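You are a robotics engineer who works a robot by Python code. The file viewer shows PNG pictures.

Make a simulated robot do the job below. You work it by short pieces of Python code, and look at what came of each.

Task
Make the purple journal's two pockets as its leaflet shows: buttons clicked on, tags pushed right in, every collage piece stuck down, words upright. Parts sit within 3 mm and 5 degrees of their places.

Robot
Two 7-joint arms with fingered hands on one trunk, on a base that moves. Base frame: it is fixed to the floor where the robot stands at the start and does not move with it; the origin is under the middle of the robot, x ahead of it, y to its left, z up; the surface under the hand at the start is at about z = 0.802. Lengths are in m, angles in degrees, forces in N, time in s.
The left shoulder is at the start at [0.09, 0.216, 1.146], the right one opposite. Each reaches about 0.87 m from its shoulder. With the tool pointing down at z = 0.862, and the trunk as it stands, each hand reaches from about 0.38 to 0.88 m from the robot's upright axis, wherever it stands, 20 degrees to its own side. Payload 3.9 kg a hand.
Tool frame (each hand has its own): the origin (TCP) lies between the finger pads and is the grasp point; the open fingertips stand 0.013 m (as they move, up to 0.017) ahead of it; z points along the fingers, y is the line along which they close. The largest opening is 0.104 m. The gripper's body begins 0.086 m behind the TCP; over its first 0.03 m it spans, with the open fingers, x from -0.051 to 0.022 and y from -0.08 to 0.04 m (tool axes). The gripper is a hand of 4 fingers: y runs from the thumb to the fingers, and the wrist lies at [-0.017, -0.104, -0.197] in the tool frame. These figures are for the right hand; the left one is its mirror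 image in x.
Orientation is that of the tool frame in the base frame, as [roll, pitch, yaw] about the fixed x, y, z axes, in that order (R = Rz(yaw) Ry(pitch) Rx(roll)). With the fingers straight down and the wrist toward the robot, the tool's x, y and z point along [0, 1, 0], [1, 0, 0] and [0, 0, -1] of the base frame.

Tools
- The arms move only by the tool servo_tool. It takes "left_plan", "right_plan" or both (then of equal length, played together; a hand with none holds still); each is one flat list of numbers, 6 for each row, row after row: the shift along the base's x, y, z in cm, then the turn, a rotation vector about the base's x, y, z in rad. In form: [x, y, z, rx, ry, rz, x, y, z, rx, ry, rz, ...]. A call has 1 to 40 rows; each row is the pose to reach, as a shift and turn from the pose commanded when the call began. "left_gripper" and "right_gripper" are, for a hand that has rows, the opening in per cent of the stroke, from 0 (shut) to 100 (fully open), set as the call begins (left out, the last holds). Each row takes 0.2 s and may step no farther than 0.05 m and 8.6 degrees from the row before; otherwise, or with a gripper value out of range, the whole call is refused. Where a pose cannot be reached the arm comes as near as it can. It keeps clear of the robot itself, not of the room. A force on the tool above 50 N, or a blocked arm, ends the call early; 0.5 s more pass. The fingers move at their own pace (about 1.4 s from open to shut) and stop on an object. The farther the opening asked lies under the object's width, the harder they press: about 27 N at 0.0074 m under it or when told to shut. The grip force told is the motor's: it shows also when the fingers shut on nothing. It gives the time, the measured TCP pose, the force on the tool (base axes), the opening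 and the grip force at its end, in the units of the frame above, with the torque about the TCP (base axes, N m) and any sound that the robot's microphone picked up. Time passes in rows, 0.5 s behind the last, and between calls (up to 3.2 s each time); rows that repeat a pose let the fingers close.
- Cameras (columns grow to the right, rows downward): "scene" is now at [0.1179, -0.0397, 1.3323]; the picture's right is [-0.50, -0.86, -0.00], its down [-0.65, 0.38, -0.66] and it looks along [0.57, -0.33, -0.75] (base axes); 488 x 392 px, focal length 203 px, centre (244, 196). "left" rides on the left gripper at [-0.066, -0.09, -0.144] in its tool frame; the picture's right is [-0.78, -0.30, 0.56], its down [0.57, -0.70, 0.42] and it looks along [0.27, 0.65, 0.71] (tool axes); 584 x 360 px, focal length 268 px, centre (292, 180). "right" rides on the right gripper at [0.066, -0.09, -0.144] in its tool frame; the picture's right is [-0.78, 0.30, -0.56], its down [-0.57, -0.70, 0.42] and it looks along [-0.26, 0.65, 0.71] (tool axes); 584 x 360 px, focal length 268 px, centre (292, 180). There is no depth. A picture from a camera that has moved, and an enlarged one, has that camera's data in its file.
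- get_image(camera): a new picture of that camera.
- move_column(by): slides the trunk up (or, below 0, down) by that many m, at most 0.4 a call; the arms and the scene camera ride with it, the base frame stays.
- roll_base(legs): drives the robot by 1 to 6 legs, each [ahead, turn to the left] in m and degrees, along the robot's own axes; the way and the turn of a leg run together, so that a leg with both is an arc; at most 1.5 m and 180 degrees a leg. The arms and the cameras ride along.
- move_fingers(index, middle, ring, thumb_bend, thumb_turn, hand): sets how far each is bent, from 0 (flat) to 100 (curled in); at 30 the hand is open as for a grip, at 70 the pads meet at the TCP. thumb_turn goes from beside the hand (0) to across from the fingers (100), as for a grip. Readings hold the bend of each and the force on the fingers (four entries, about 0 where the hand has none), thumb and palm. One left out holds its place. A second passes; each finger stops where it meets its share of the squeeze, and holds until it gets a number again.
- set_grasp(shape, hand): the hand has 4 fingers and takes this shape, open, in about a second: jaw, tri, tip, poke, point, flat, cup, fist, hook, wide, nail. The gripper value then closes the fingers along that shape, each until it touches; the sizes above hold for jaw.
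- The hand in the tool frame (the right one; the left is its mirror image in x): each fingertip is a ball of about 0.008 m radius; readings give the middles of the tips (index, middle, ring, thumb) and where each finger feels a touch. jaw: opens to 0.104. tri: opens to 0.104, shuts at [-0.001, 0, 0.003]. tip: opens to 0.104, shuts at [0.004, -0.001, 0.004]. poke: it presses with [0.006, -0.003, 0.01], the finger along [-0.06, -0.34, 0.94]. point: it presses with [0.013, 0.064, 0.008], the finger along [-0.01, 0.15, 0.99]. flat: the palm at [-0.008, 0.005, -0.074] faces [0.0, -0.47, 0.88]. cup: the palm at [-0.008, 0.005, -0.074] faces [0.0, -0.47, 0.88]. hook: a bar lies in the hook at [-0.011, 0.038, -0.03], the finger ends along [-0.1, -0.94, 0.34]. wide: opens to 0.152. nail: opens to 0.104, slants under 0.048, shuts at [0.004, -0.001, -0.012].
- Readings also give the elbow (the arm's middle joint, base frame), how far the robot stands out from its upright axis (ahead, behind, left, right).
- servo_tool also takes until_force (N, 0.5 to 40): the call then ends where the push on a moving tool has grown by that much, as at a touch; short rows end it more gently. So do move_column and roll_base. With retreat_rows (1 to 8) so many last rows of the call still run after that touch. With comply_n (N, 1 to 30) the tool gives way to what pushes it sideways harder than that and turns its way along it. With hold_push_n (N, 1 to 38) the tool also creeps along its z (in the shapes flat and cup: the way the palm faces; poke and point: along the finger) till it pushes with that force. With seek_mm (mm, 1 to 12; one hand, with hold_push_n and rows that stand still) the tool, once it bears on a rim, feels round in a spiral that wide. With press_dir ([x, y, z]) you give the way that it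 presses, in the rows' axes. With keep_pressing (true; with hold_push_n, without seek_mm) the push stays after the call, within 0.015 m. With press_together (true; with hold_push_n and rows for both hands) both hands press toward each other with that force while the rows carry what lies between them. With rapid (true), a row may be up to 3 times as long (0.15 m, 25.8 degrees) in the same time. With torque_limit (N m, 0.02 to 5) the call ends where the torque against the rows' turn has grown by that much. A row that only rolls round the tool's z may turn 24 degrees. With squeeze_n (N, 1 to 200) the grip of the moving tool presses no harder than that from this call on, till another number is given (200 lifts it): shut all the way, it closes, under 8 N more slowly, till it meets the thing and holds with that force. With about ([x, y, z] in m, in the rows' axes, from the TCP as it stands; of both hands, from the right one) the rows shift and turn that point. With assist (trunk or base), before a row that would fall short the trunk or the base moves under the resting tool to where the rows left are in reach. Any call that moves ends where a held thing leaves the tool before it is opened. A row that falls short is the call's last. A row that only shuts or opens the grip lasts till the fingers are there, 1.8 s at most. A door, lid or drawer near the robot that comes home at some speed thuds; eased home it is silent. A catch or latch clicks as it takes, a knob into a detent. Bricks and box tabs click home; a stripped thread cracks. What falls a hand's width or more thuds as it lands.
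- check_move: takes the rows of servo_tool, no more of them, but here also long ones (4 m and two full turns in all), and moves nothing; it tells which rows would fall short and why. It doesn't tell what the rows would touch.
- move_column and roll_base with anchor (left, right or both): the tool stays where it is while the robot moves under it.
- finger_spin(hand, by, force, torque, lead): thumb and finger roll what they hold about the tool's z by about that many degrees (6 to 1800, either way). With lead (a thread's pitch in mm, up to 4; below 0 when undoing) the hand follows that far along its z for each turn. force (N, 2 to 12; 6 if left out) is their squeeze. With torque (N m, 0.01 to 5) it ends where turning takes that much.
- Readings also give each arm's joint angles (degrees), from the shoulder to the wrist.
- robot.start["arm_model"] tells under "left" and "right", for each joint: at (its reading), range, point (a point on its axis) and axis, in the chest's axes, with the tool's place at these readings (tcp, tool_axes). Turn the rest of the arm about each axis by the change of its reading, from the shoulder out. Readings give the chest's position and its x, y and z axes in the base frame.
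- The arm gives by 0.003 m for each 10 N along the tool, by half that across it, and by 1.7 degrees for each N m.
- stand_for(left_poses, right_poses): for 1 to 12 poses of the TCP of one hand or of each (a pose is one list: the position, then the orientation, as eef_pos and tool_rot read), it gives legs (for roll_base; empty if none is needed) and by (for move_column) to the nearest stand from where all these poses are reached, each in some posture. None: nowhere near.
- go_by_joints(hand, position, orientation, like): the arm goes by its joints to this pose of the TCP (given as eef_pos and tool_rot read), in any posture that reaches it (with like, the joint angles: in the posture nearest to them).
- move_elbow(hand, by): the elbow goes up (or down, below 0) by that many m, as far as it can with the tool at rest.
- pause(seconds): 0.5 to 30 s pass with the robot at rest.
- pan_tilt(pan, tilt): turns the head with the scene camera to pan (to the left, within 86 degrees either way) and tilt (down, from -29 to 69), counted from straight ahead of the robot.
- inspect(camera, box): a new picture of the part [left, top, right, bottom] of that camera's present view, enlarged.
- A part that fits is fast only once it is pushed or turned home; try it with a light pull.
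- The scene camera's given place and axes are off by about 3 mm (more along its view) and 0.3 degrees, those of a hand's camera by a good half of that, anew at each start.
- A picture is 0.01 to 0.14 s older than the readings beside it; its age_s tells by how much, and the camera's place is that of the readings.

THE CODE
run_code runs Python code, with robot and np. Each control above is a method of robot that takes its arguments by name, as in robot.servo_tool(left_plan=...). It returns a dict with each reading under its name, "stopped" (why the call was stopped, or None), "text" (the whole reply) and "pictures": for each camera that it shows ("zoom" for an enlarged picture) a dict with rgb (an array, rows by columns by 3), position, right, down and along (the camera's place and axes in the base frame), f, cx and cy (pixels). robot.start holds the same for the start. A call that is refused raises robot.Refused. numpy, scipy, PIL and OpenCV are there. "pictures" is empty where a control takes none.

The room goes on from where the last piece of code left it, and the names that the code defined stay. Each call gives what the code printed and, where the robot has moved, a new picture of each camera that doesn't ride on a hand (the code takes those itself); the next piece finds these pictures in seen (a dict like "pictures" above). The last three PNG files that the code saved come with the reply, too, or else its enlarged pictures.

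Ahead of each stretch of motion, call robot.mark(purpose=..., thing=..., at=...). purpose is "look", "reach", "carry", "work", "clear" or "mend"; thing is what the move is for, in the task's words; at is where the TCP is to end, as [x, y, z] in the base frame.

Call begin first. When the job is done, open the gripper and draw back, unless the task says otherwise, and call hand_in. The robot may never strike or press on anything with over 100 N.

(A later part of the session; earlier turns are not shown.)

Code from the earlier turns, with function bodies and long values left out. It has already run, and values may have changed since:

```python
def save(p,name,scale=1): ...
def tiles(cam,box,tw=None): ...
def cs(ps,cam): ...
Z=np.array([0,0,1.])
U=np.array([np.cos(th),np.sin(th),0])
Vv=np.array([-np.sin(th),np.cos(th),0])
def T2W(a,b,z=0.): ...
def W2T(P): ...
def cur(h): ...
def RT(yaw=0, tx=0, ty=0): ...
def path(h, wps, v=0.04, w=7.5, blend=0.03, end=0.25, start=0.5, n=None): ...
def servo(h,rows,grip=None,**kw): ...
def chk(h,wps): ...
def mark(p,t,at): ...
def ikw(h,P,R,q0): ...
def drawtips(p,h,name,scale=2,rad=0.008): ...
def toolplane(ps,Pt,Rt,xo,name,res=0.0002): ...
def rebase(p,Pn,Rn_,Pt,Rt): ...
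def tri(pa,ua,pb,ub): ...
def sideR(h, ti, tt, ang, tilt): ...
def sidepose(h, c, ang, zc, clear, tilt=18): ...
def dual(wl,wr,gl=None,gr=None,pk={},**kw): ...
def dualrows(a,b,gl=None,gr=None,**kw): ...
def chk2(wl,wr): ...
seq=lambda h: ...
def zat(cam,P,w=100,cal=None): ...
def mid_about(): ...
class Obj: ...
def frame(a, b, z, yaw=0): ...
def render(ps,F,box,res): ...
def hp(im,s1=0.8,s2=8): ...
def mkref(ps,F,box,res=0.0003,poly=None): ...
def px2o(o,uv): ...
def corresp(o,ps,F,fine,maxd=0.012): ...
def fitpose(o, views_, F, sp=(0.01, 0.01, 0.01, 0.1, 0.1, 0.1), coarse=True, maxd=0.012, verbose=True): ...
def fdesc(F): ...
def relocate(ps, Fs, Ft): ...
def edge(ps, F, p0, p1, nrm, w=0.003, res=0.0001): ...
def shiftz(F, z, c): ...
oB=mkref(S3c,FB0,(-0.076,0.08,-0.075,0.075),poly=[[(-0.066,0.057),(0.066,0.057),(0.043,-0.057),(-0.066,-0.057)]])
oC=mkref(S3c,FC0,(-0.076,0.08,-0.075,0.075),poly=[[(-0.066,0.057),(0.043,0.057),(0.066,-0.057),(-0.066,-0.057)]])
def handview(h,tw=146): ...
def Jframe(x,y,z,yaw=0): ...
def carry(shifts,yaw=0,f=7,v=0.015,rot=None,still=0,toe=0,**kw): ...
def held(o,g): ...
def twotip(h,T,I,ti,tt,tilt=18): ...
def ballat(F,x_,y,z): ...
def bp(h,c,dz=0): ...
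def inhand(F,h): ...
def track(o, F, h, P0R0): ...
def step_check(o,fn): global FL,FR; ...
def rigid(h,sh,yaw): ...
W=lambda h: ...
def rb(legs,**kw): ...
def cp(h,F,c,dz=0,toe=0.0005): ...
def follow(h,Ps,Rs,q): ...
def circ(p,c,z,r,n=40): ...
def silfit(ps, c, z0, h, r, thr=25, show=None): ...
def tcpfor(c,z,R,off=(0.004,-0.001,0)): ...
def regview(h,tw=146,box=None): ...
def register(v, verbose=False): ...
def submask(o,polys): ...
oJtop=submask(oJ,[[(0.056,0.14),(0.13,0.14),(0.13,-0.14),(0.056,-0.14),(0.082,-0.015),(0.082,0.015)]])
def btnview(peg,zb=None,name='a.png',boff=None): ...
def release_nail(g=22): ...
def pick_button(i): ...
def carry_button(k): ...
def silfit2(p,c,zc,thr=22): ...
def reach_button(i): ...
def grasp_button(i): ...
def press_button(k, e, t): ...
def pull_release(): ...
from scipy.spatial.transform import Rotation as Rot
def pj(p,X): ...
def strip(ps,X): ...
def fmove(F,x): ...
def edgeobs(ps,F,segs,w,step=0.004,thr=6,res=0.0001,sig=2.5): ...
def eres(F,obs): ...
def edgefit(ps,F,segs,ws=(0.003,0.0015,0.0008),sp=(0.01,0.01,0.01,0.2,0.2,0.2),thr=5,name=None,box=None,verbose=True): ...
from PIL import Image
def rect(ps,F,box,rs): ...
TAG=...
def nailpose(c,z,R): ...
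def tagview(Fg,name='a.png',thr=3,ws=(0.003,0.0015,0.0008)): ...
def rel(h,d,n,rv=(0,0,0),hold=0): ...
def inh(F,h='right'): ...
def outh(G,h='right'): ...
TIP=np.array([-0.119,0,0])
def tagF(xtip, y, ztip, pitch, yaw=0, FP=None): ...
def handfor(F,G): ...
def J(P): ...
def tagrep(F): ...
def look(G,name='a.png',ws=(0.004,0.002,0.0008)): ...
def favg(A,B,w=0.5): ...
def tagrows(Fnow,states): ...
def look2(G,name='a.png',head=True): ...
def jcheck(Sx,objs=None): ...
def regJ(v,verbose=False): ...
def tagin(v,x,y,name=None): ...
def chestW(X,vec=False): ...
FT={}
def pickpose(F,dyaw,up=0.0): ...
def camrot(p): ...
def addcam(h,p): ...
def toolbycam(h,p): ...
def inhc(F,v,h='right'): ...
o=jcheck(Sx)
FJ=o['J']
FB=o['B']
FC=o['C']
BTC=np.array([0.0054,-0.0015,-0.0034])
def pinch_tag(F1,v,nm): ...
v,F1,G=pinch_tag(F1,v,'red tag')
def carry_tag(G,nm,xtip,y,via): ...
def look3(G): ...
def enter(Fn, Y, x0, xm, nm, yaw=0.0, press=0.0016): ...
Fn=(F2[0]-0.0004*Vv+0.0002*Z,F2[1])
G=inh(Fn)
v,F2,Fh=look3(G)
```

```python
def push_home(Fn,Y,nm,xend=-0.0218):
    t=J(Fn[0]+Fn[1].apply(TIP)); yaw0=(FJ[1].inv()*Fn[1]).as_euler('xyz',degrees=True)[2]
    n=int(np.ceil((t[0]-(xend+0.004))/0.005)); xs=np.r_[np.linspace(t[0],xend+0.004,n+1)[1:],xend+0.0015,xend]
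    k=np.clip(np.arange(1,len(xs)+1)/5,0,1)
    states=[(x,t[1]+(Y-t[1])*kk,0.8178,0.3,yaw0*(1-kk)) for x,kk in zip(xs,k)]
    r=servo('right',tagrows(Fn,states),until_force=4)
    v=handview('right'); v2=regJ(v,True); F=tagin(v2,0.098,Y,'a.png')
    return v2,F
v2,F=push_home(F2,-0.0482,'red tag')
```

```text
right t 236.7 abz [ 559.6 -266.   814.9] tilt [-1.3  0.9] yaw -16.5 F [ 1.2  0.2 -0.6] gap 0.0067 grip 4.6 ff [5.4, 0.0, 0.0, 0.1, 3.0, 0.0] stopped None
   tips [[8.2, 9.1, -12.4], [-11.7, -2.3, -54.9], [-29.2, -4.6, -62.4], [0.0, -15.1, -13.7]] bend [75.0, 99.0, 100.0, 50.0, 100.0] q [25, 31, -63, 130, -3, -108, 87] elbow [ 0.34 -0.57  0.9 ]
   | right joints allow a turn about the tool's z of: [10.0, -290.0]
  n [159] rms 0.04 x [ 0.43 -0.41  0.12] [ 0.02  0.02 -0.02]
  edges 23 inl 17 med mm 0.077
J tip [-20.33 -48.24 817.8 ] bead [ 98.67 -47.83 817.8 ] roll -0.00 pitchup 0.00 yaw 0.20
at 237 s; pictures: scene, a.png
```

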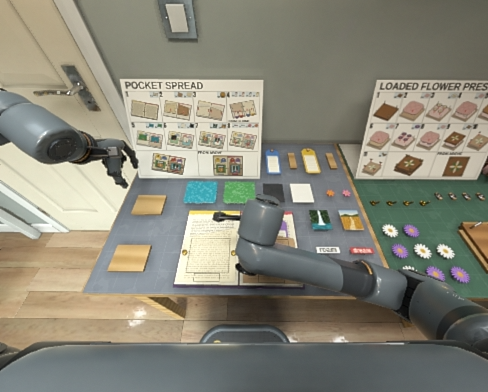

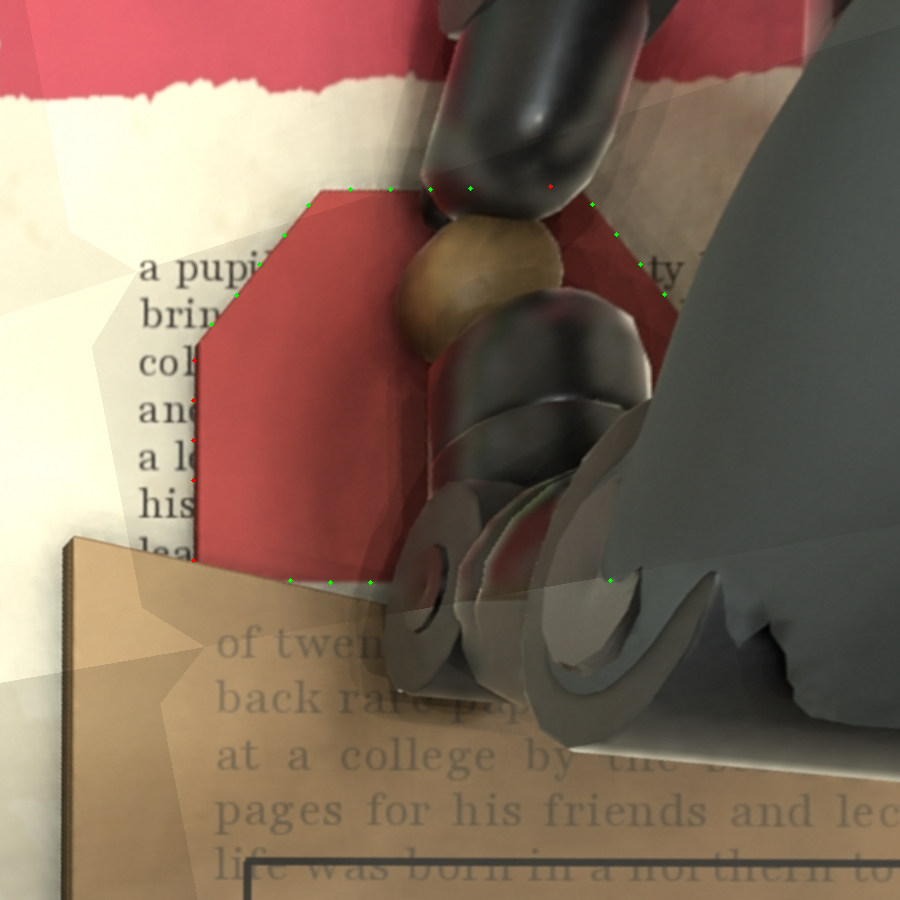

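```python
BT=np.array([0.0045,-0.0015,-0.0034])
def next_tag(prev,nm,dyaw,via):
    Pg,Rg=pickpose(FT[nm],dyaw)
    mark('clear',prev,cur('right')[0]+0.03*Z)
    servo('right',rel('right',0.001*Z,1,hold=1),grip=23)
    P,R=cur('right')
    mark('reach',nm+' tag',Pg)
    wps=[(P+0.03*Z,None)]+via(Pg,Rg)+[(Pg+0.028*Z-0.004*U,Rg),(Pg+0.013*Z,Rg)]
    print(chk('right',wps))
    servo('right',path('right',wps,v=0.04))
    v,F1=tagview(FT[nm]); addcam('right',v[0]); print('by camera',np.round(inhc(F1,v)[0]*1000,2))
    return v,F1
for yw in (0,10):
    print(yw,chk('right',[(T2W(0.655,-0.11,0.82),RT(yw)),(T2W(0.56,-0.11,0.815),RT(yw))]))
v,F1=next_tag('red tag','yellow',0,lambda Pg,Rg:[(Pg+0.04*Z-0.08*U+0.02*Vv,Rg)])
```

```text
every row is in reach
right fingertips at the last pose, as now bent (base frame): [[0.547, -0.181, 0.827], [0.533, -0.199, 0.87], [0.528, -0.217, 0.877], [0.522, -0.186, 0.829]]
0 None
every row is in reach
right fingertips at the last pose, as now bent (base frame): [[0.546, -0.18, 0.827], [0.535, -0.199, 0.87], [0.533, -0.218, 0.877], [0.522, -0.189, 0.829]]
10 None
right t 237.6 abz [ 557.8 -265.7  815.7] tilt [-1.3  0.9] yaw -16.5 F [ 0.6 -0.3 -0.9] gap 0.0151 grip 0.1 ff [0.1, 0.1, 0.0, 0.0, 0.0, 0.0] stopped None
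   tips [[7.6, 11.9, -11.3], [-11.7, -2.3, -54.9], [-29.2, -4.6, -62.4], [0.5, -17.7, -14.3]] bend [74.0, 99.0, 100.0, 50.0, 100.0] q [25, 31, -63, 130, -3, -109, 87] elbow [ 0.34 -0.57  0.9 ]
   | right joints allow a turn about the tool's z of: [10.0, -290.0]
every row is in reach
right fingertips at the last pose, as now bent (base frame): [[0.824, -0.588, 0.836], [0.802, -0.605, 0.877], [0.797, -0.623, 0.885], [0.787, -0.591, 0.837]]
None
right t 240.5 abz [ 882.6 -475.9  825. ] tilt [-0.  0.] yaw -0.1 F [ 0.1  1.  -0.4] gap 0.0238 grip 0.0 ff [0.1, 0.0, 0.0, 0.0, 0.0, 0.0] stopped None
   tips [[8.7, 18.8, -10.9], [-11.5, -4.6, -46.3], [-29.9, -6.7, -54.0], [0.0, -21.9, -13.4]] bend [72.0, 93.0, 95.0, 50.0, 100.0] q [48, 39, -39, 71, 38, -62, 34] elbow [ 0.44 -0.58  1.  ]
   | right joints allow a turn about the tool's z of: [70.0, -60.0]
  edges 109 inl 105 med mm 0.057
tag [ 880.74 -468.42  814.57   -0.26    0.1    -0.34] bead in tool [ 7.51 -1.83 10.43]
by camera [ 8.15 -1.29  9.72]
at 241 s; pictures: scene, a.png
```

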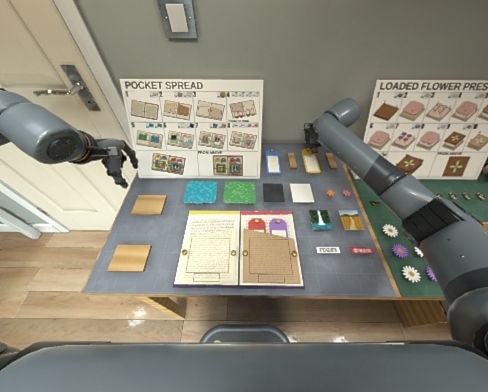

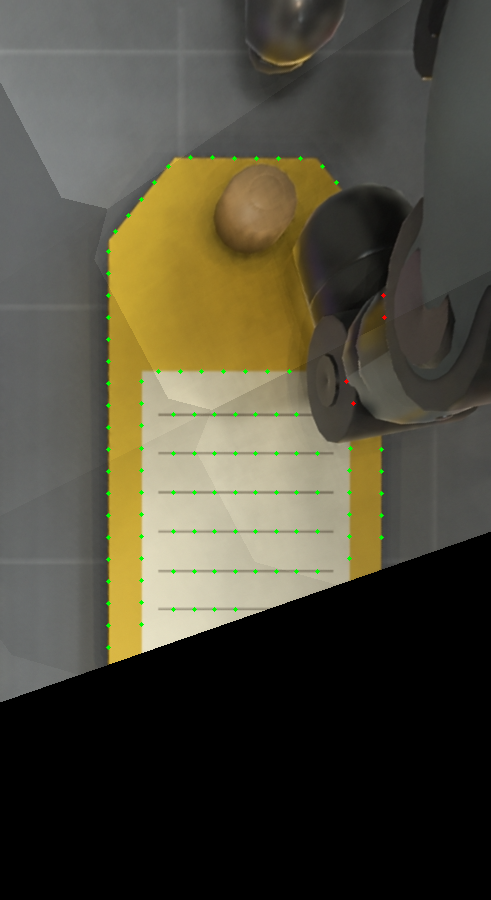

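```python
Sx=cs(tiles('scene',[170,200,310,294],47),'scene')
o=jcheck(Sx); Sx2=relocate(Sx,o['J'],FJ); tagin(Sx2,0.098,-0.048); tagin(Sx2,0.098,-0.108)
Image.fromarray(rect(Sx2,(FJ[0]+np.array([0,0,0.003]),FJ[1]),(-0.09,0.15,-0.17,0.17),0.0003)).save('b.png')
v,F1,G=pinch_tag(F1,v,'yellow tag')
```

```text
J [ 461.61 -213.71  816.02   -0.      0.01   -0.26]  was [ 461.68 -213.66  816.02    0.      0.     -0.26]
B [ 460.32 -292.38  820.23    0.08   -0.1    -0.25]  was [ 460.41 -292.33  820.17    0.08   -0.09   -0.25]
C [ 461.94 -135.62  819.85   -0.03    0.06    0.2 ]  was [ 461.99 -135.57  819.92   -0.03    0.04    0.19]
  edges 37 inl 34 med mm 0.041
J tip [-20.82 -47.59 817.8 ] bead [ 98.18 -47.69 817.8 ] roll 0.00 pitchup -0.00 yaw -0.05
  edges 37 inl 32 med mm 0.036
J tip [ -20.91 -107.75  817.8 ] bead [  98.09 -108.    817.8 ] roll -0.00 pitchup -0.00 yaw -0.12
down [  0.59634782   2.69038714 -13.12069339]
right t 241.6 abz [ 882.1 -472.2  809.6] tilt [-0.1  0.1] yaw -0.2 F [-0.3  0.5 -0.1] gap 0.0238 grip 0.1 ff [0.0, 0.0, 0.0, 0.0, 0.1, 0.0] stopped None
   tips [[8.7, 18.8, -10.9], [-11.5, -4.6, -46.3], [-29.9, -6.7, -54.0], [0.0, -21.9, -13.4]] bend [72.0, 93.0, 95.0, 50.0, 100.0] q [47, 38, -40, 70, 37, -60, 34] elbow [ 0.44 -0.58  0.99]
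   | right joints allow a turn about the tool's z of: [70.0, -50.0]
  edges 97 inl 96 med mm 0.065
before closing [ 4.41 -0.92 -4.2 ] [ 880.73 -469.49  813.7    -0.3     0.15   -0.31]
right t 243.4 abz [ 882.6 -473.1  811.8] tilt [-0.1  0.1] yaw -0.2 F [-0.1 -0.1  0.4] gap 0.0049 grip 5.0 ff [4.9, 0.0, 0.1, 0.0, 4.9, 0.0] stopped None
   tips [[7.8, 7.1, -11.1], [-11.9, -2.7, -53.3], [-30.0, -6.8, -60.6], [0.4, -15.1, -13.1]] bend [75.0, 98.0, 100.0, 50.0, 100.0] q [47, 38, -40, 70, 37, -60, 34] elbow [ 0.44 -0.58  0.99]
   | right joints allow a turn about the tool's z of: [70.0, -50.0]
  edges 98 inl 96 med mm 0.056
closed [ 5.3  -1.91 -2.94] [ 880.41 -469.72  813.64   -0.39    1.53    1.88]
at 243 s; pictures: scene, b.png, a.png
```

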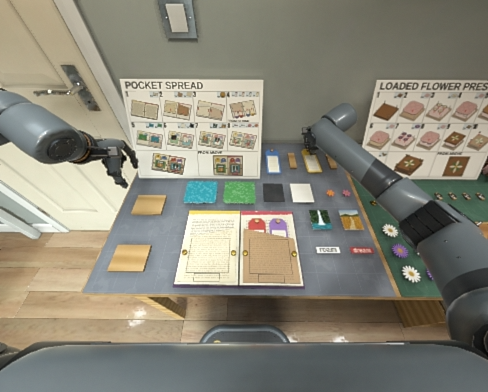

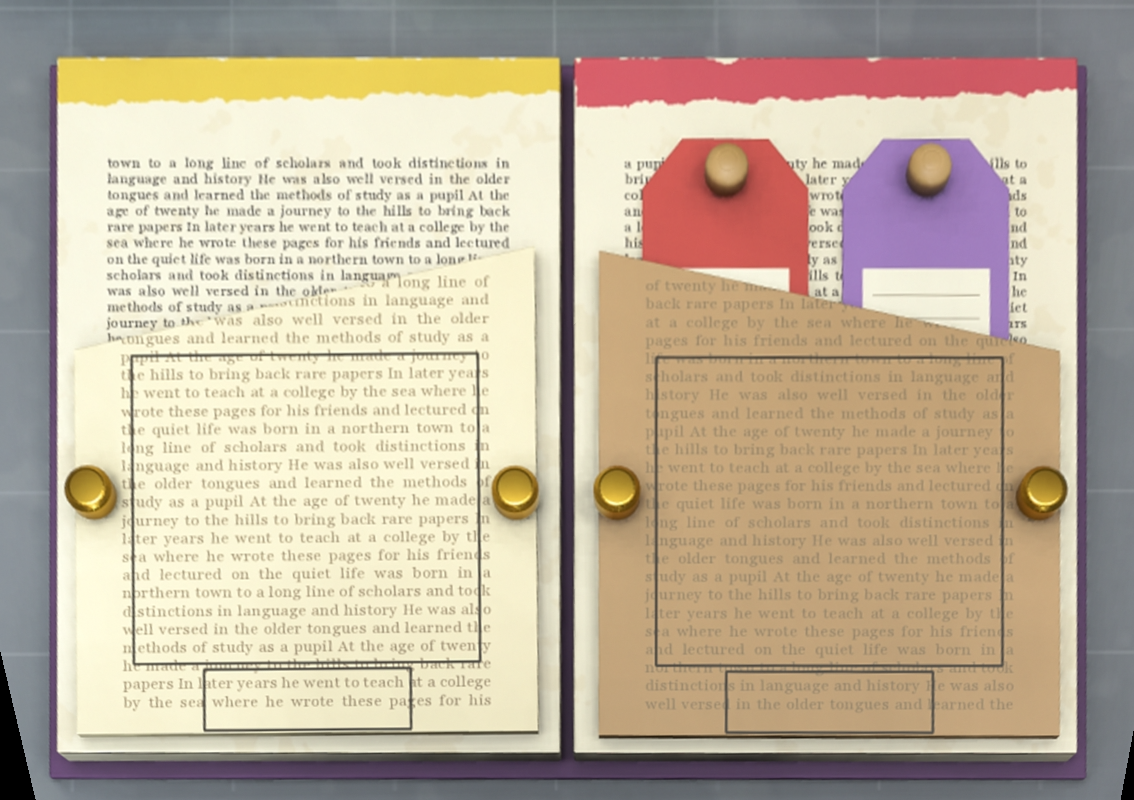

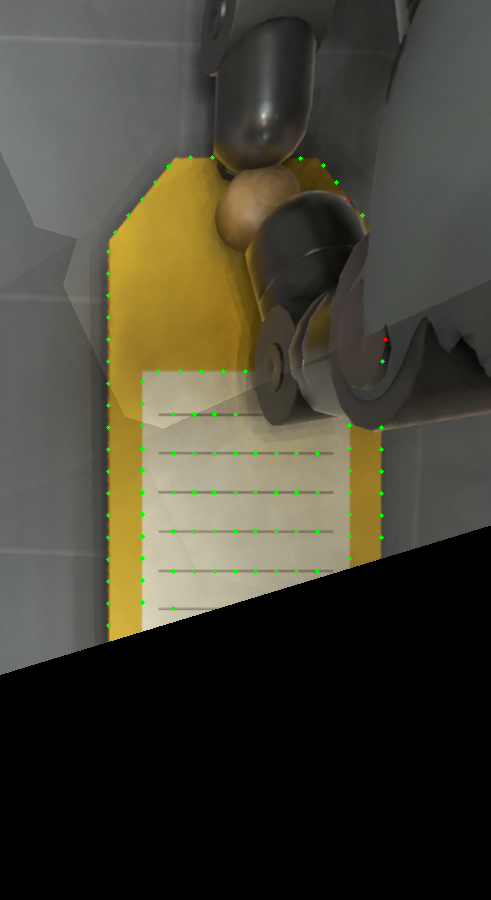

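```python
mark('carry','yellow tag',handfor(tagF(0.073,0.108,0.8245,2.0),G)[0])
r=servo('right',np.array([[0,0,0.6,0,0,0],[0,0,1.4,0,0,0],[0,0,2.2,0,0,0]]))
v=handview('right'); F1=edgefit(v,outh(G),TAG,thr=3,ws=(0.005,0.003,0.0015,0.0008)); print(np.round(inhc(F1,v)[0]*1000,2),np.round(fdesc(F1),2)); addcam('right',v[0])
```

```text
right t 244.5 abz [ 882.1 -472.7  833.2] tilt [-0.1  0.1] yaw -0.2 F [-0.4  0.4  0.5] gap 0.0046 grip 4.9 ff [4.7, 0.0, 0.0, 0.1, 4.6, 0.0] stopped None
   tips [[7.8, 7.1, -11.1], [-11.5, -1.8, -56.0], [-29.4, -4.9, -61.9], [0.4, -15.1, -13.1]] bend [75.0, 100.0, 100.0, 50.0, 100.0] q [48, 39, -38, 72, 38, -63, 34] elbow [ 0.44 -0.58  1.  ]
   | right joints allow a turn about the tool's z of: [80.0, -60.0]
  edges 98 inl 97 med mm 0.064
[ 5.34 -1.84 -2.61] [ 880.07 -469.36  834.98   -0.83   -0.52    1.58]
at 244 s; pictures: scene, 1918_zoom.png, 1919_zoom.png, 1920_zoom.png
```

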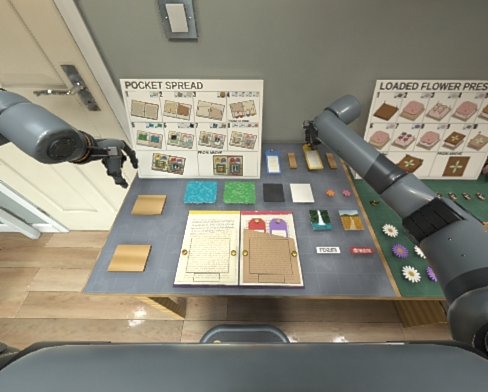

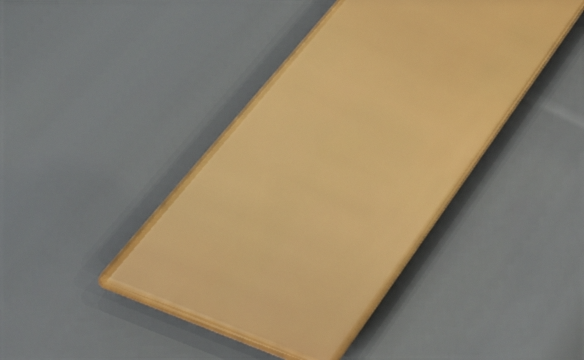

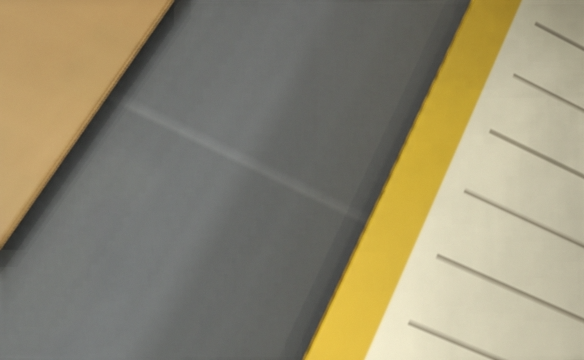

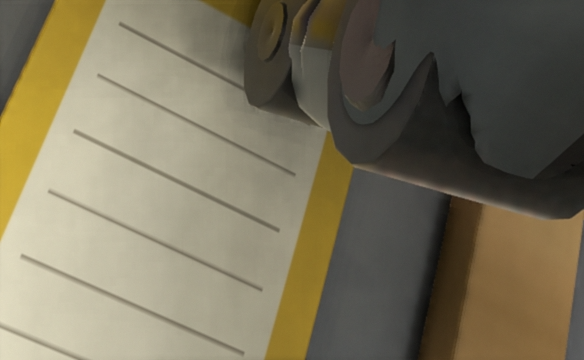

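```python
G=inh(F1)
H=handfor(tagF(0.073,0.108,0.8245,2.0),G); P,R=cur('right')
wps=[(T2W(0.80,-0.45,0.85),None),(T2W(0.68,-0.36,0.852),None),(H[0]+0.024*Z-0.06*Vv,H[1]),(H[0]+0.012*Z-0.008*Vv,H[1]),H]
print(chk('right',wps))
r=servo('right',path('right',wps,v=0.03,start=0.3,blend=0.05))
v,F2,Fh=look3(G)
```

```text
every row is in reach
right fingertips at the last pose, as now bent (base frame): [[0.644, -0.195, 0.838], [0.629, -0.212, 0.883], [0.623, -0.23, 0.888], [0.62, -0.199, 0.839]]
None
right t 248.4 abz [ 656.9 -109.3  826.3] tilt [-1.7  1. ] yaw -2.0 F [-0.2 -0.8 -0.1] gap 0.0046 grip 4.8 ff [4.5, 0.0, 0.1, 0.0, 4.3, 0.0] stopped None
   tips [[7.8, 7.1, -11.1], [-11.5, -1.8, -56.0], [-29.4, -4.9, -61.9], [0.4, -15.1, -13.1]] bend [75.0, 100.0, 100.0, 50.0, 100.0] q [50, 12, -66, 98, 12, -94, 82] elbow [ 0.45 -0.45  0.95]
   | right joints allow a turn about the tool's z of: [40.0, -170.0]
  edges 102 inl 100 med mm 0.062
in hand [ 5.36 -1.79 -2.41]
J tip [ 74.03 110.4  822.22] bead [192.88 110.35 828.13] roll 0.49 pitchup 2.84 yaw -0.03
no match
reg 'NoneType' object is not subscriptable
  n [77] rms 0.05 x [ 0.07 -0.06 -0.05] [-0.02  0.   -0.02]
  edges 14 inl 13 med mm 0.039
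J tip [ 74.49 109.35 822.24] bead [193.35 109.06 828.14] roll 0.49 pitchup 2.84 yaw -0.14
at 248 s; pictures: scene, a.png, b.png
```

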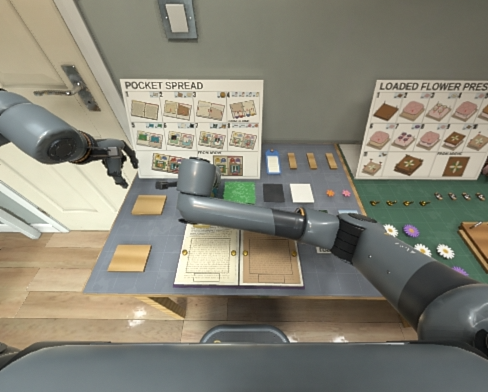

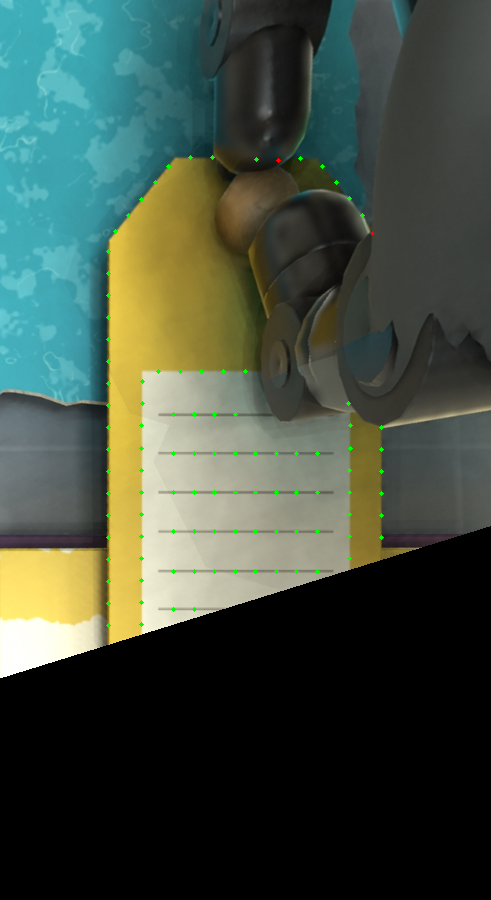

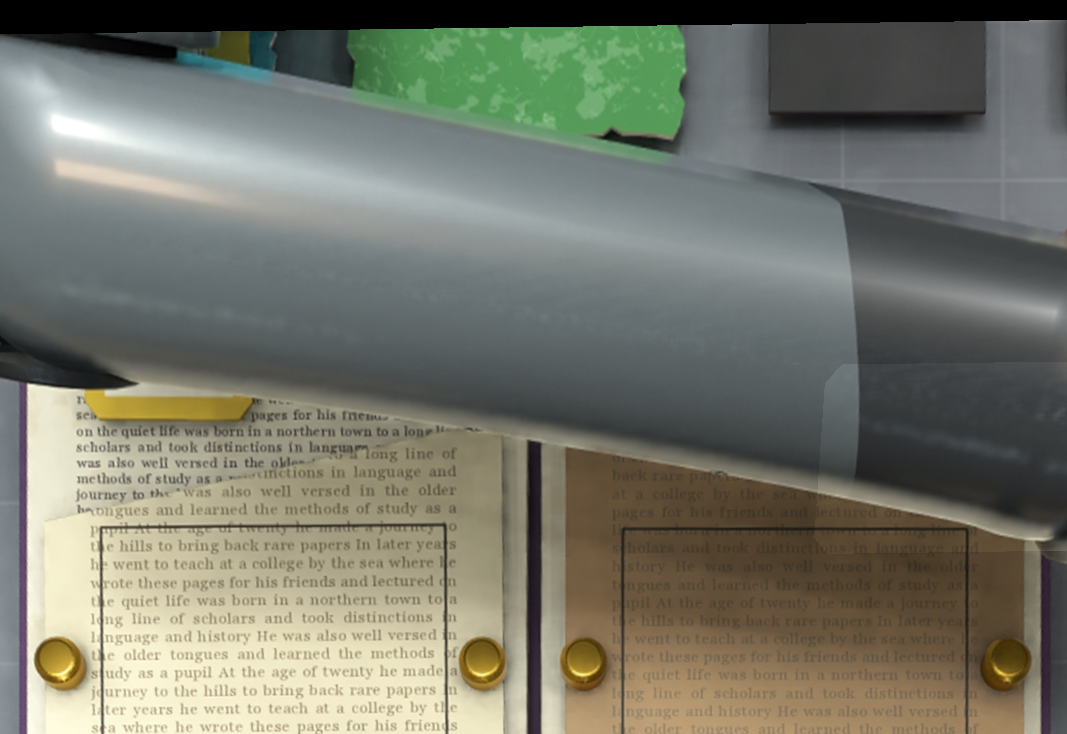

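```python
Fn=(Fh[0]+0.0003*Z,Fh[1]); G=inh(Fn)
r=enter(Fn,0.1082,0.0745,0.058,'yellow tag',press=0.0013)
v=handview('right'); F=edgefit(v,outh(G),TAG,thr=3,ws=(0.005,0.003,0.0015,0.0008)); print('in hand',np.round(inhc(F,v)[0]*1000,2)); addcam('right',v[0])
v2=regJ(v,True); F2=edgefit(v2,F,TAG,thr=3,name='a.png',box=(-0.125,0.04,-0.045,0.045)); tagrep(F2)
```

```text
right t 250.9 abz [ 612.6 -110.3  818.3] tilt [0.2 0.6] yaw -2.1 F [ 0.3 -0.1  0.4] gap 0.0041 grip 4.8 ff [4.3, 0.0, 0.0, 0.1, 4.4, 0.1] stopped None
   tips [[8.1, 6.9, -12.1], [-11.5, -1.8, -56.0], [-29.4, -4.9, -61.9], [0.0, -14.8, -12.1]] bend [75.0, 100.0, 100.0, 50.0, 100.0] q [46, 12, -68, 104, 10, -99, 84] elbow [ 0.43 -0.45  0.93]
   | right joints allow a turn about the tool's z of: [30.0, -250.0]
  edges 102 inl 92 med mm 0.048
in hand [ 5.55 -2.41 -0.87]
  n [30] rms 0.041 x [-1.8  -0.31 -0.56] [0.04 0.   0.13]
  edges 101 inl 91 med mm 0.048
J tip [ 29.41 107.54 817.58] bead [148.41 107.72 818.2 ] roll -0.13 pitchup 0.30 yaw 0.09
at 251 s; pictures: scene, a.png
```

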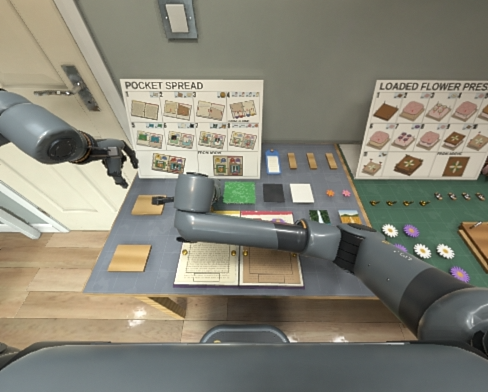

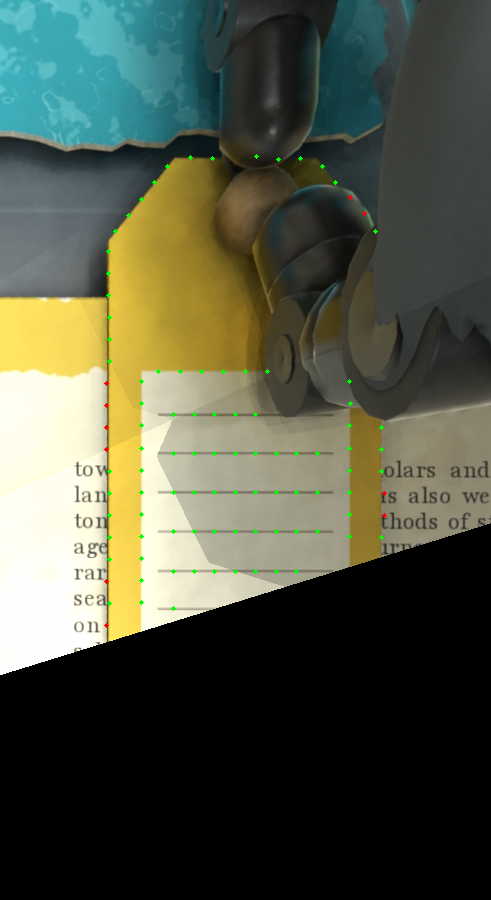

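```python
def push_home(Fn,Y,nm,xend=-0.0218,dz=0.0):
    t=J(Fn[0]+Fn[1].apply(TIP)); yaw0=(FJ[1].inv()*Fn[1]).as_euler('xyz',degrees=True)[2]
    n=int(np.ceil((t[0]-(xend+0.004))/0.005)); xs=np.r_[np.linspace(t[0],xend+0.004,n+1)[1:],xend+0.0015,xend]
    k=np.clip(np.arange(1,len(xs)+1)/5,0,1)
    states=[(x,t[1]+(Y-t[1])*kk,0.8178-dz*kk,0.3,yaw0*(1-kk)) for x,kk in zip(xs,k)]
    r=servo('right',tagrows(Fn,states),until_force=4)
    v=handview('right'); v2=regJ(v,True); F=tagin(v2,0.098,Y,'a.png')
    return v2,F
v2,F=push_home(F2,0.1080,'yellow tag',xend=-0.0225,dz=0.0018)
```

```text
right t 254.0 abz [ 562.7 -110.2  818. ] tilt [0.3 0.6] yaw -2.1 F [ 1.  -0.9  0.7] gap 0.0044 grip 5.1 ff [5.8, 0.0, 0.0, 0.0, 4.8, 0.1] stopped stopped in row 12 (right hand): the force on the tool changed by as much as was asked; the commanded pose now lies on the row's line, as far along as the tool got
   tips [[8.1, 6.9, -12.1], [-11.5, -1.8, -56.0], [-29.4, -4.9, -61.9], [0.0, -14.8, -12.1]] bend [75.0, 100.0, 100.0, 50.0, 100.0] q [43, 12, -72, 110, 7, -105, 88] elbow [ 0.42 -0.46  0.92]
   | right joints allow a turn about the tool's z of: [20.0, -270.0]
   | stopped in row 12 (right hand): the force on the tool changed by as much as was asked; the commanded pose now lies on the row's line, as far along as the tool got
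  n [10] rms 0.045 x [-1.11 -0.8   0.84] [0.09 0.02 0.06]
  edges 27 inl 21 med mm 0.087
J tip [-20.78 108.88 817.8 ] bead [ 98.22 108.92 817.8 ] roll -0.00 pitchup -0.00 yaw 0.02
at 254 s; pictures: scene, a.png
```

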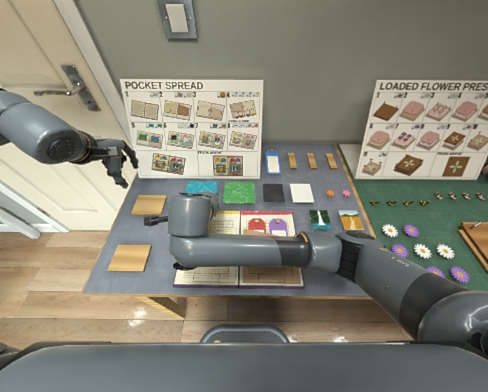

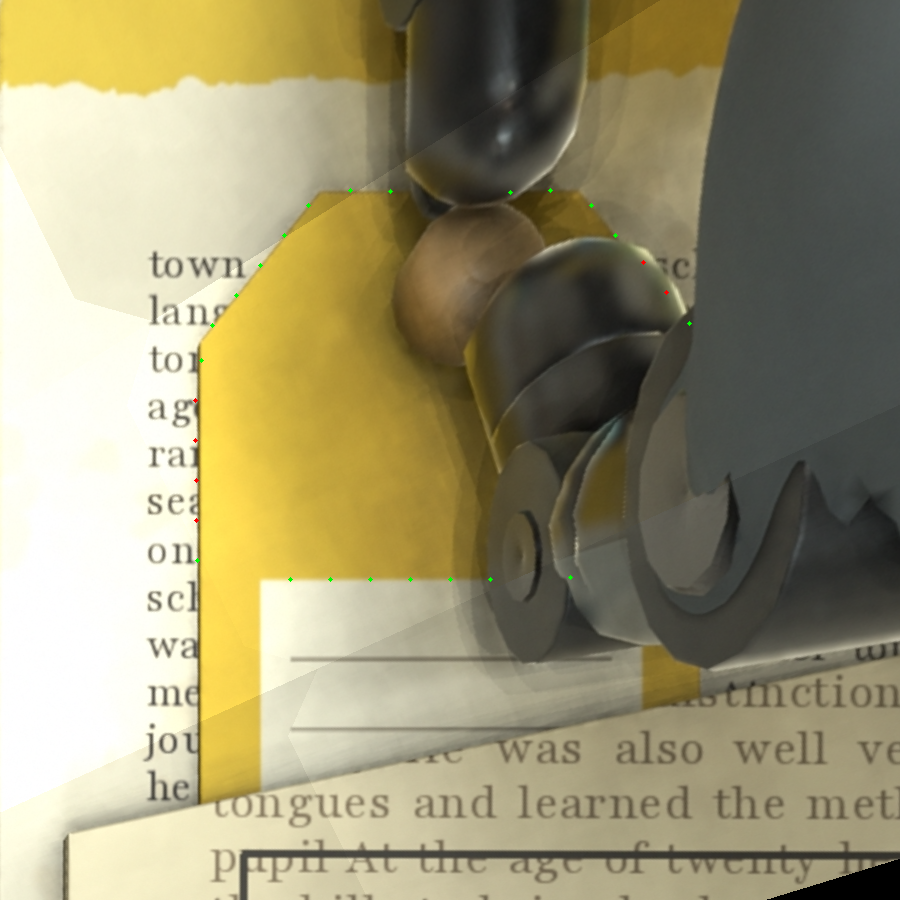

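```python
BTC=np.array([0.0054,-0.0015,-0.0042])
Pg,Rg=pickpose(FT['blue'],15)
# leaflet clearance of the camera and knuckle along the planned way
def leafd(X):
    a,b,z=W2T(X); n=np.array([-np.cos(np.radians(30)),np.sin(np.radians(30))]); t=np.array([np.sin(np.radians(30)),np.cos(np.radians(30))])
    q=np.array([a-0.728,z-0.802]); s=q@t; dn=q@n
    return np.sqrt(dn**2+max(0,-s,s-0.3)**2+max(0,-0.281-b,b-0.14)**2)
def sweep(h,rows,pts):
    P,R=cur(h); rows=np.array(rows).reshape(-1,6); full=np.vstack([np.zeros(6),rows]); out={}
    for nm,q in pts.items():
        ds=[]
        for i in range(len(rows)):
            for k in (0.25,0.5,0.75,1):
                r_=full[i]*(1-k)+full[i+1]*k; ds.append(leafd(P+r_[:3]/100+(Rot.from_rotvec(r_[3:])*R).apply(q)))
        out[nm]=round(min(ds)*1000)
    return out
HP={'cam':(0.066,-0.09,-0.144),'pip':(0.012,0.046,-0.038),'mcp':(0.012,0.025,-0.085),'tip':(0.008,0.017,-0.012),'palm':(0.02,-0.03,-0.1),'flange':(-0.017,-0.07,-0.15)}
via=lambda Pg,Rg:[(T2W(0.65,-0.33,0.86),RT(8)),(T2W(0.79,-0.375,0.86),Rg)]
P,R=cur('right')
print(sweep('right',path('right',[(P+0.03*Z,None)]+via(Pg,Rg)+[(Pg+0.028*Z-0.004*U,Rg),(Pg,Rg)],v=0.04),HP))
```

```text
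{'cam': 38, 'pip': 54, 'mcp': 67, 'tip': 67, 'palm': 51, 'flange': 87}
at 254 s; pictures: none, as the robot has not moved
```

```python
v,F1=next_tag('yellow tag','blue',15,via)
save(robot.get_image(camera='right')['pictures']['right'],'b.png',2)
```

```text
right t 254.8 abz [ 562.6 -110.   817.7] tilt [0.3 0.6] yaw -2.1 F [ 0.4 -0.1  0.3] gap 0.011 grip 0.0 ff [0.1, 0.0, 0.0, 0.0, 0.0, 0.0] stopped None
   tips [[7.9, 9.9, -11.5], [-11.5, -1.8, -56.0], [-29.4, -4.9, -61.9], [0.3, -18.1, -13.0]] bend [74.0, 100.0, 100.0, 50.0, 100.0] q [43, 12, -72, 110, 7, -105, 88] elbow [ 0.42 -0.46  0.92]
   | right joints allow a turn about the tool's z of: [20.0, -270.0]
every row is in reach
right fingertips at the last pose, as now bent (base frame): [[0.838, -0.443, 0.835], [0.821, -0.465, 0.875], [0.82, -0.484, 0.883], [0.801, -0.457, 0.836]]
None
right t 258.3 abz [ 879.  -333.6  823.9] tilt [ 0.1 -0. ] yaw 15.0 F [ 1.3 -0.3  0.2] gap 0.0247 grip 0.0 ff [0.1, 0.0, 0.0, 0.1, 0.0, 0.0] stopped None
   tips [[8.6, 18.9, -12.7], [-10.6, -2.6, -45.8], [-29.7, -6.7, -54.2], [0.9, -21.3, -14.1]] bend [72.0, 93.0, 95.0, 50.0, 100.0] q [56, 31, -50, 70, 43, -58, 31] elbow [ 0.47 -0.54  1.01]
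   | right joints allow a turn about the tool's z of: [80.0, -50.0]
  edges 133 inl 130 med mm 0.025
tag [ 873.91 -329.25  813.61    0.09    0.33   -0.27] bead in tool [ 5.53 -3.76 10.29]
by camera [ 6.24 -1.04  9.58]
at 258 s; pictures: scene, a.png, b.png
```

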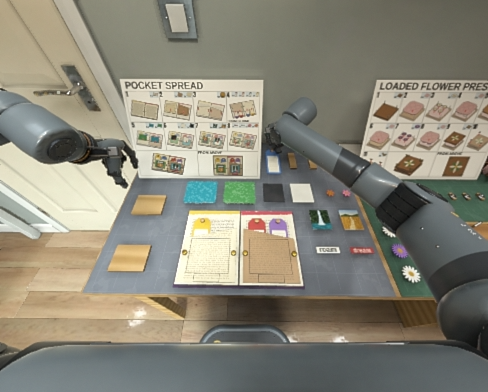

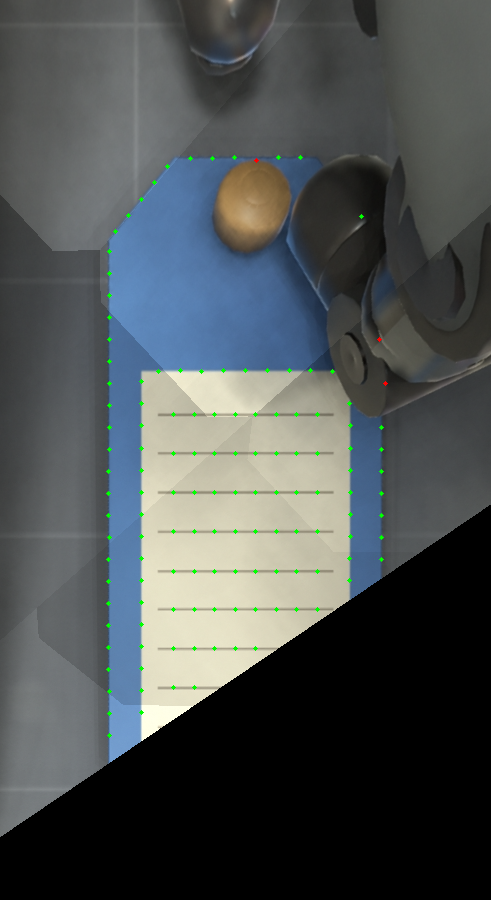

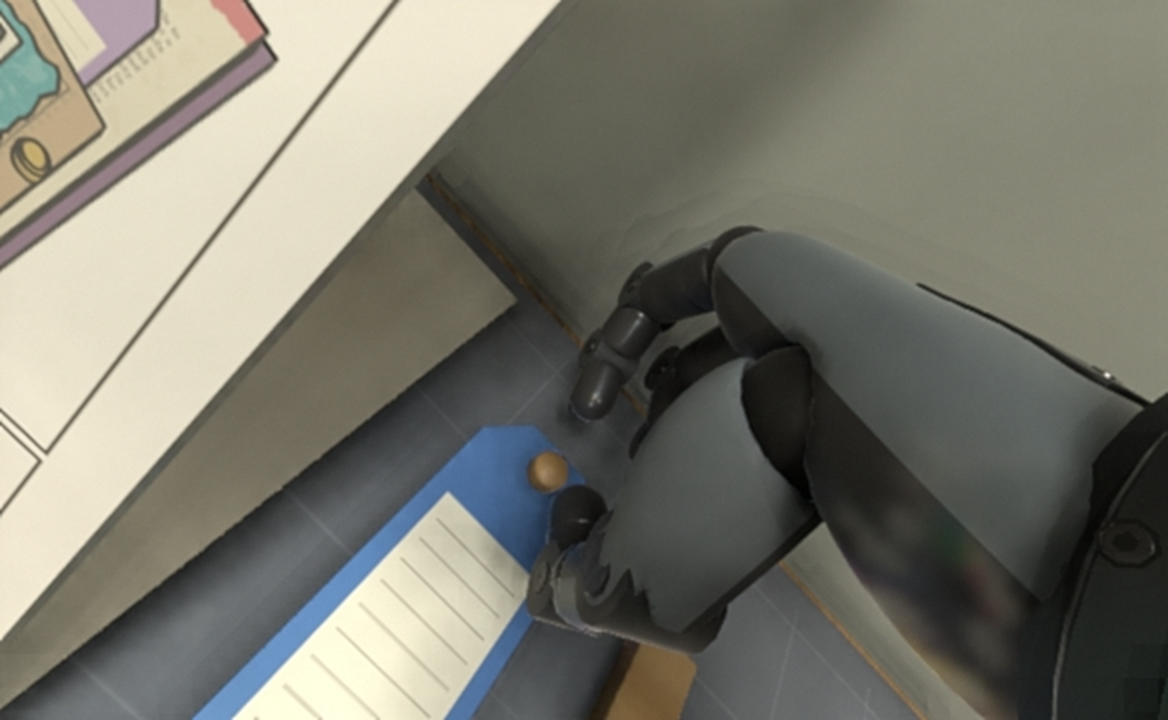

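```python
v,F1,G=pinch_tag(F1,v,'blue tag')
```

```text
down [  0.33554721   0.88360681 -13.78027684]
right t 259.2 abz [ 879.1 -332.6  809.4] tilt [ 0.1 -0. ] yaw 15.0 F [-0.8 -0.  -0.3] gap 0.0247 grip 0.1 ff [0.1, 0.0, 0.0, 0.1, 0.0, 0.1] stopped None
   tips [[8.6, 18.9, -12.7], [-10.6, -2.6, -45.8], [-29.7, -6.7, -54.2], [0.9, -21.3, -14.1]] bend [72.0, 93.0, 95.0, 50.0, 100.0] q [55, 30, -51, 68, 42, -57, 31] elbow [ 0.47 -0.53  1.  ]
   | right joints allow a turn about the tool's z of: [70.0, -50.0]
  edges 126 inl 125 med mm 0.041
before closing [ 5.37 -1.89 -5.14] [ 874.13 -329.46  813.06   -0.17    0.16   -0.17]
right t 261.1 abz [ 878.8 -333.8  810.3] tilt [ 0.1 -0. ] yaw 15.0 F [-0.1 -0.3  0.5] gap 0.0068 grip 3.2 ff [3.3, 0.1, 0.0, 0.0, 3.1, 0.0] stopped None
   tips [[7.8, 8.0, -11.3], [-11.6, -3.6, -53.3], [-28.9, -6.4, -61.5], [0.0, -14.5, -13.2]] bend [75.0, 98.0, 100.0, 50.0, 100.0] q [55, 31, -51, 69, 42, -57, 31] elbow [ 0.47 -0.53  1.01]
   | right joints allow a turn about the tool's z of: [70.0, -50.0]
  edges 124 inl 120 med mm 0.042
closed [ 5.13 -1.63 -3.95] [ 874.3  -328.87  814.15   -0.1     0.59    2.08]
at 261 s; pictures: scene, a.png
```

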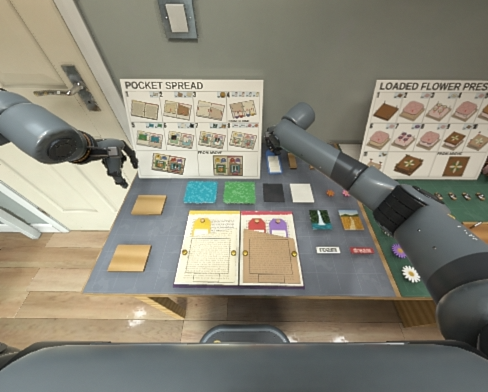

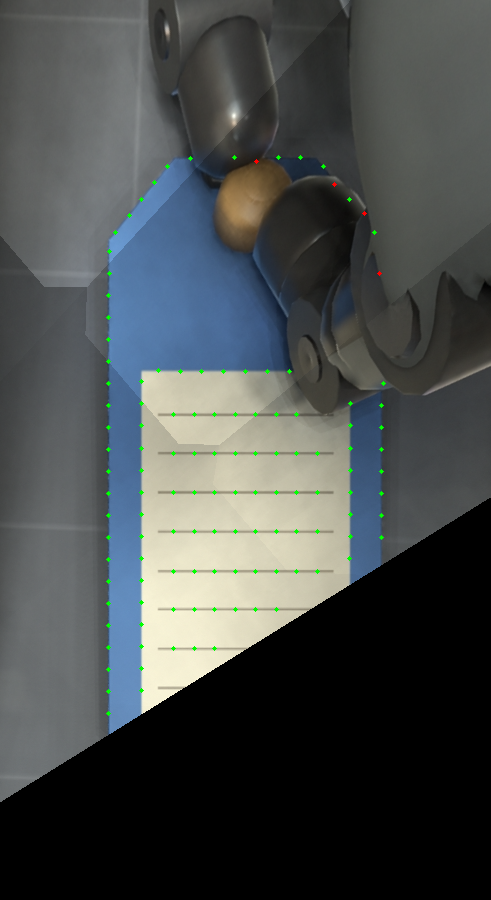

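```python
H=handfor(tagF(0.086,0.048,0.8245,2.0),G); P,R=cur('right')
wps=[(P+0.024*Z,None),(T2W(0.80,-0.358,0.85),None),(T2W(0.68,-0.325,0.852),None),(H[0]+0.024*Z-0.055*Vv,H[1]),(H[0]+0.012*Z-0.008*Vv,H[1]),H]
print(chk('right',wps)); rows=path('right',wps,v=0.03,start=0.2,blend=0.04); print(sweep('right',rows,HP)); print(np.round(rows[:4,:3],2))
mark('carry','blue tag',H[0])
r=servo('right',rows)
v,F2,Fh=look3(G)
```

```text
every row is in reach
right fingertips at the last pose, as now bent (base frame): [[0.647, -0.255, 0.837], [0.636, -0.274, 0.878], [0.634, -0.293, 0.886], [0.625, -0.264, 0.837]]
None
{'cam': 39, 'pip': 34, 'mcp': 51, 'tip': 48, 'palm': 50, 'flange': 87}
[[ 0.    0.    1.13]
 [-1.13 -0.18  2.62]
 [-3.86 -0.61  3.14]
 [-6.67 -0.83  3.62]]
right t 264.6 abz [ 670.3 -171.7  823.9] tilt [-2.2 -0.4] yaw 12.8 F [-0.9 -0.2  0.4] gap 0.0046 grip 4.5 ff [4.5, 0.0, 0.0, 0.0, 4.8, 0.0] stopped None
   tips [[7.4, 7.7, -10.6], [-10.5, -2.9, -57.0], [-30.4, -5.3, -62.5], [0.0, -14.5, -13.2]] bend [75.0, 100.0, 100.0, 50.0, 100.0] q [45, 26, -62, 108, 16, -83, 66] elbow [ 0.43 -0.52  0.95]
   | right joints allow a turn about the tool's z of: [60.0, -230.0]
  edges 122 inl 117 med mm 0.052
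in hand [ 6.11 -2.13 -0.55]
J tip [ 85.47  49.57 820.4 ] bead [204.37  49.38 825.21] roll 3.51 pitchup 2.32 yaw -0.09
no match
reg 'NoneType' object is not subscriptable
  n [114] rms 0.06 x [ 0.03 -0.01  0.27] [0.01 0.19 0.01]
  edges 85 inl 80 med mm 0.040
J tip [ 85.89  48.04 820.13] bead [204.78  48.01 825.14] roll 3.53 pitchup 2.41 yaw -0.01
at 265 s; pictures: scene, a.png, b.png
```

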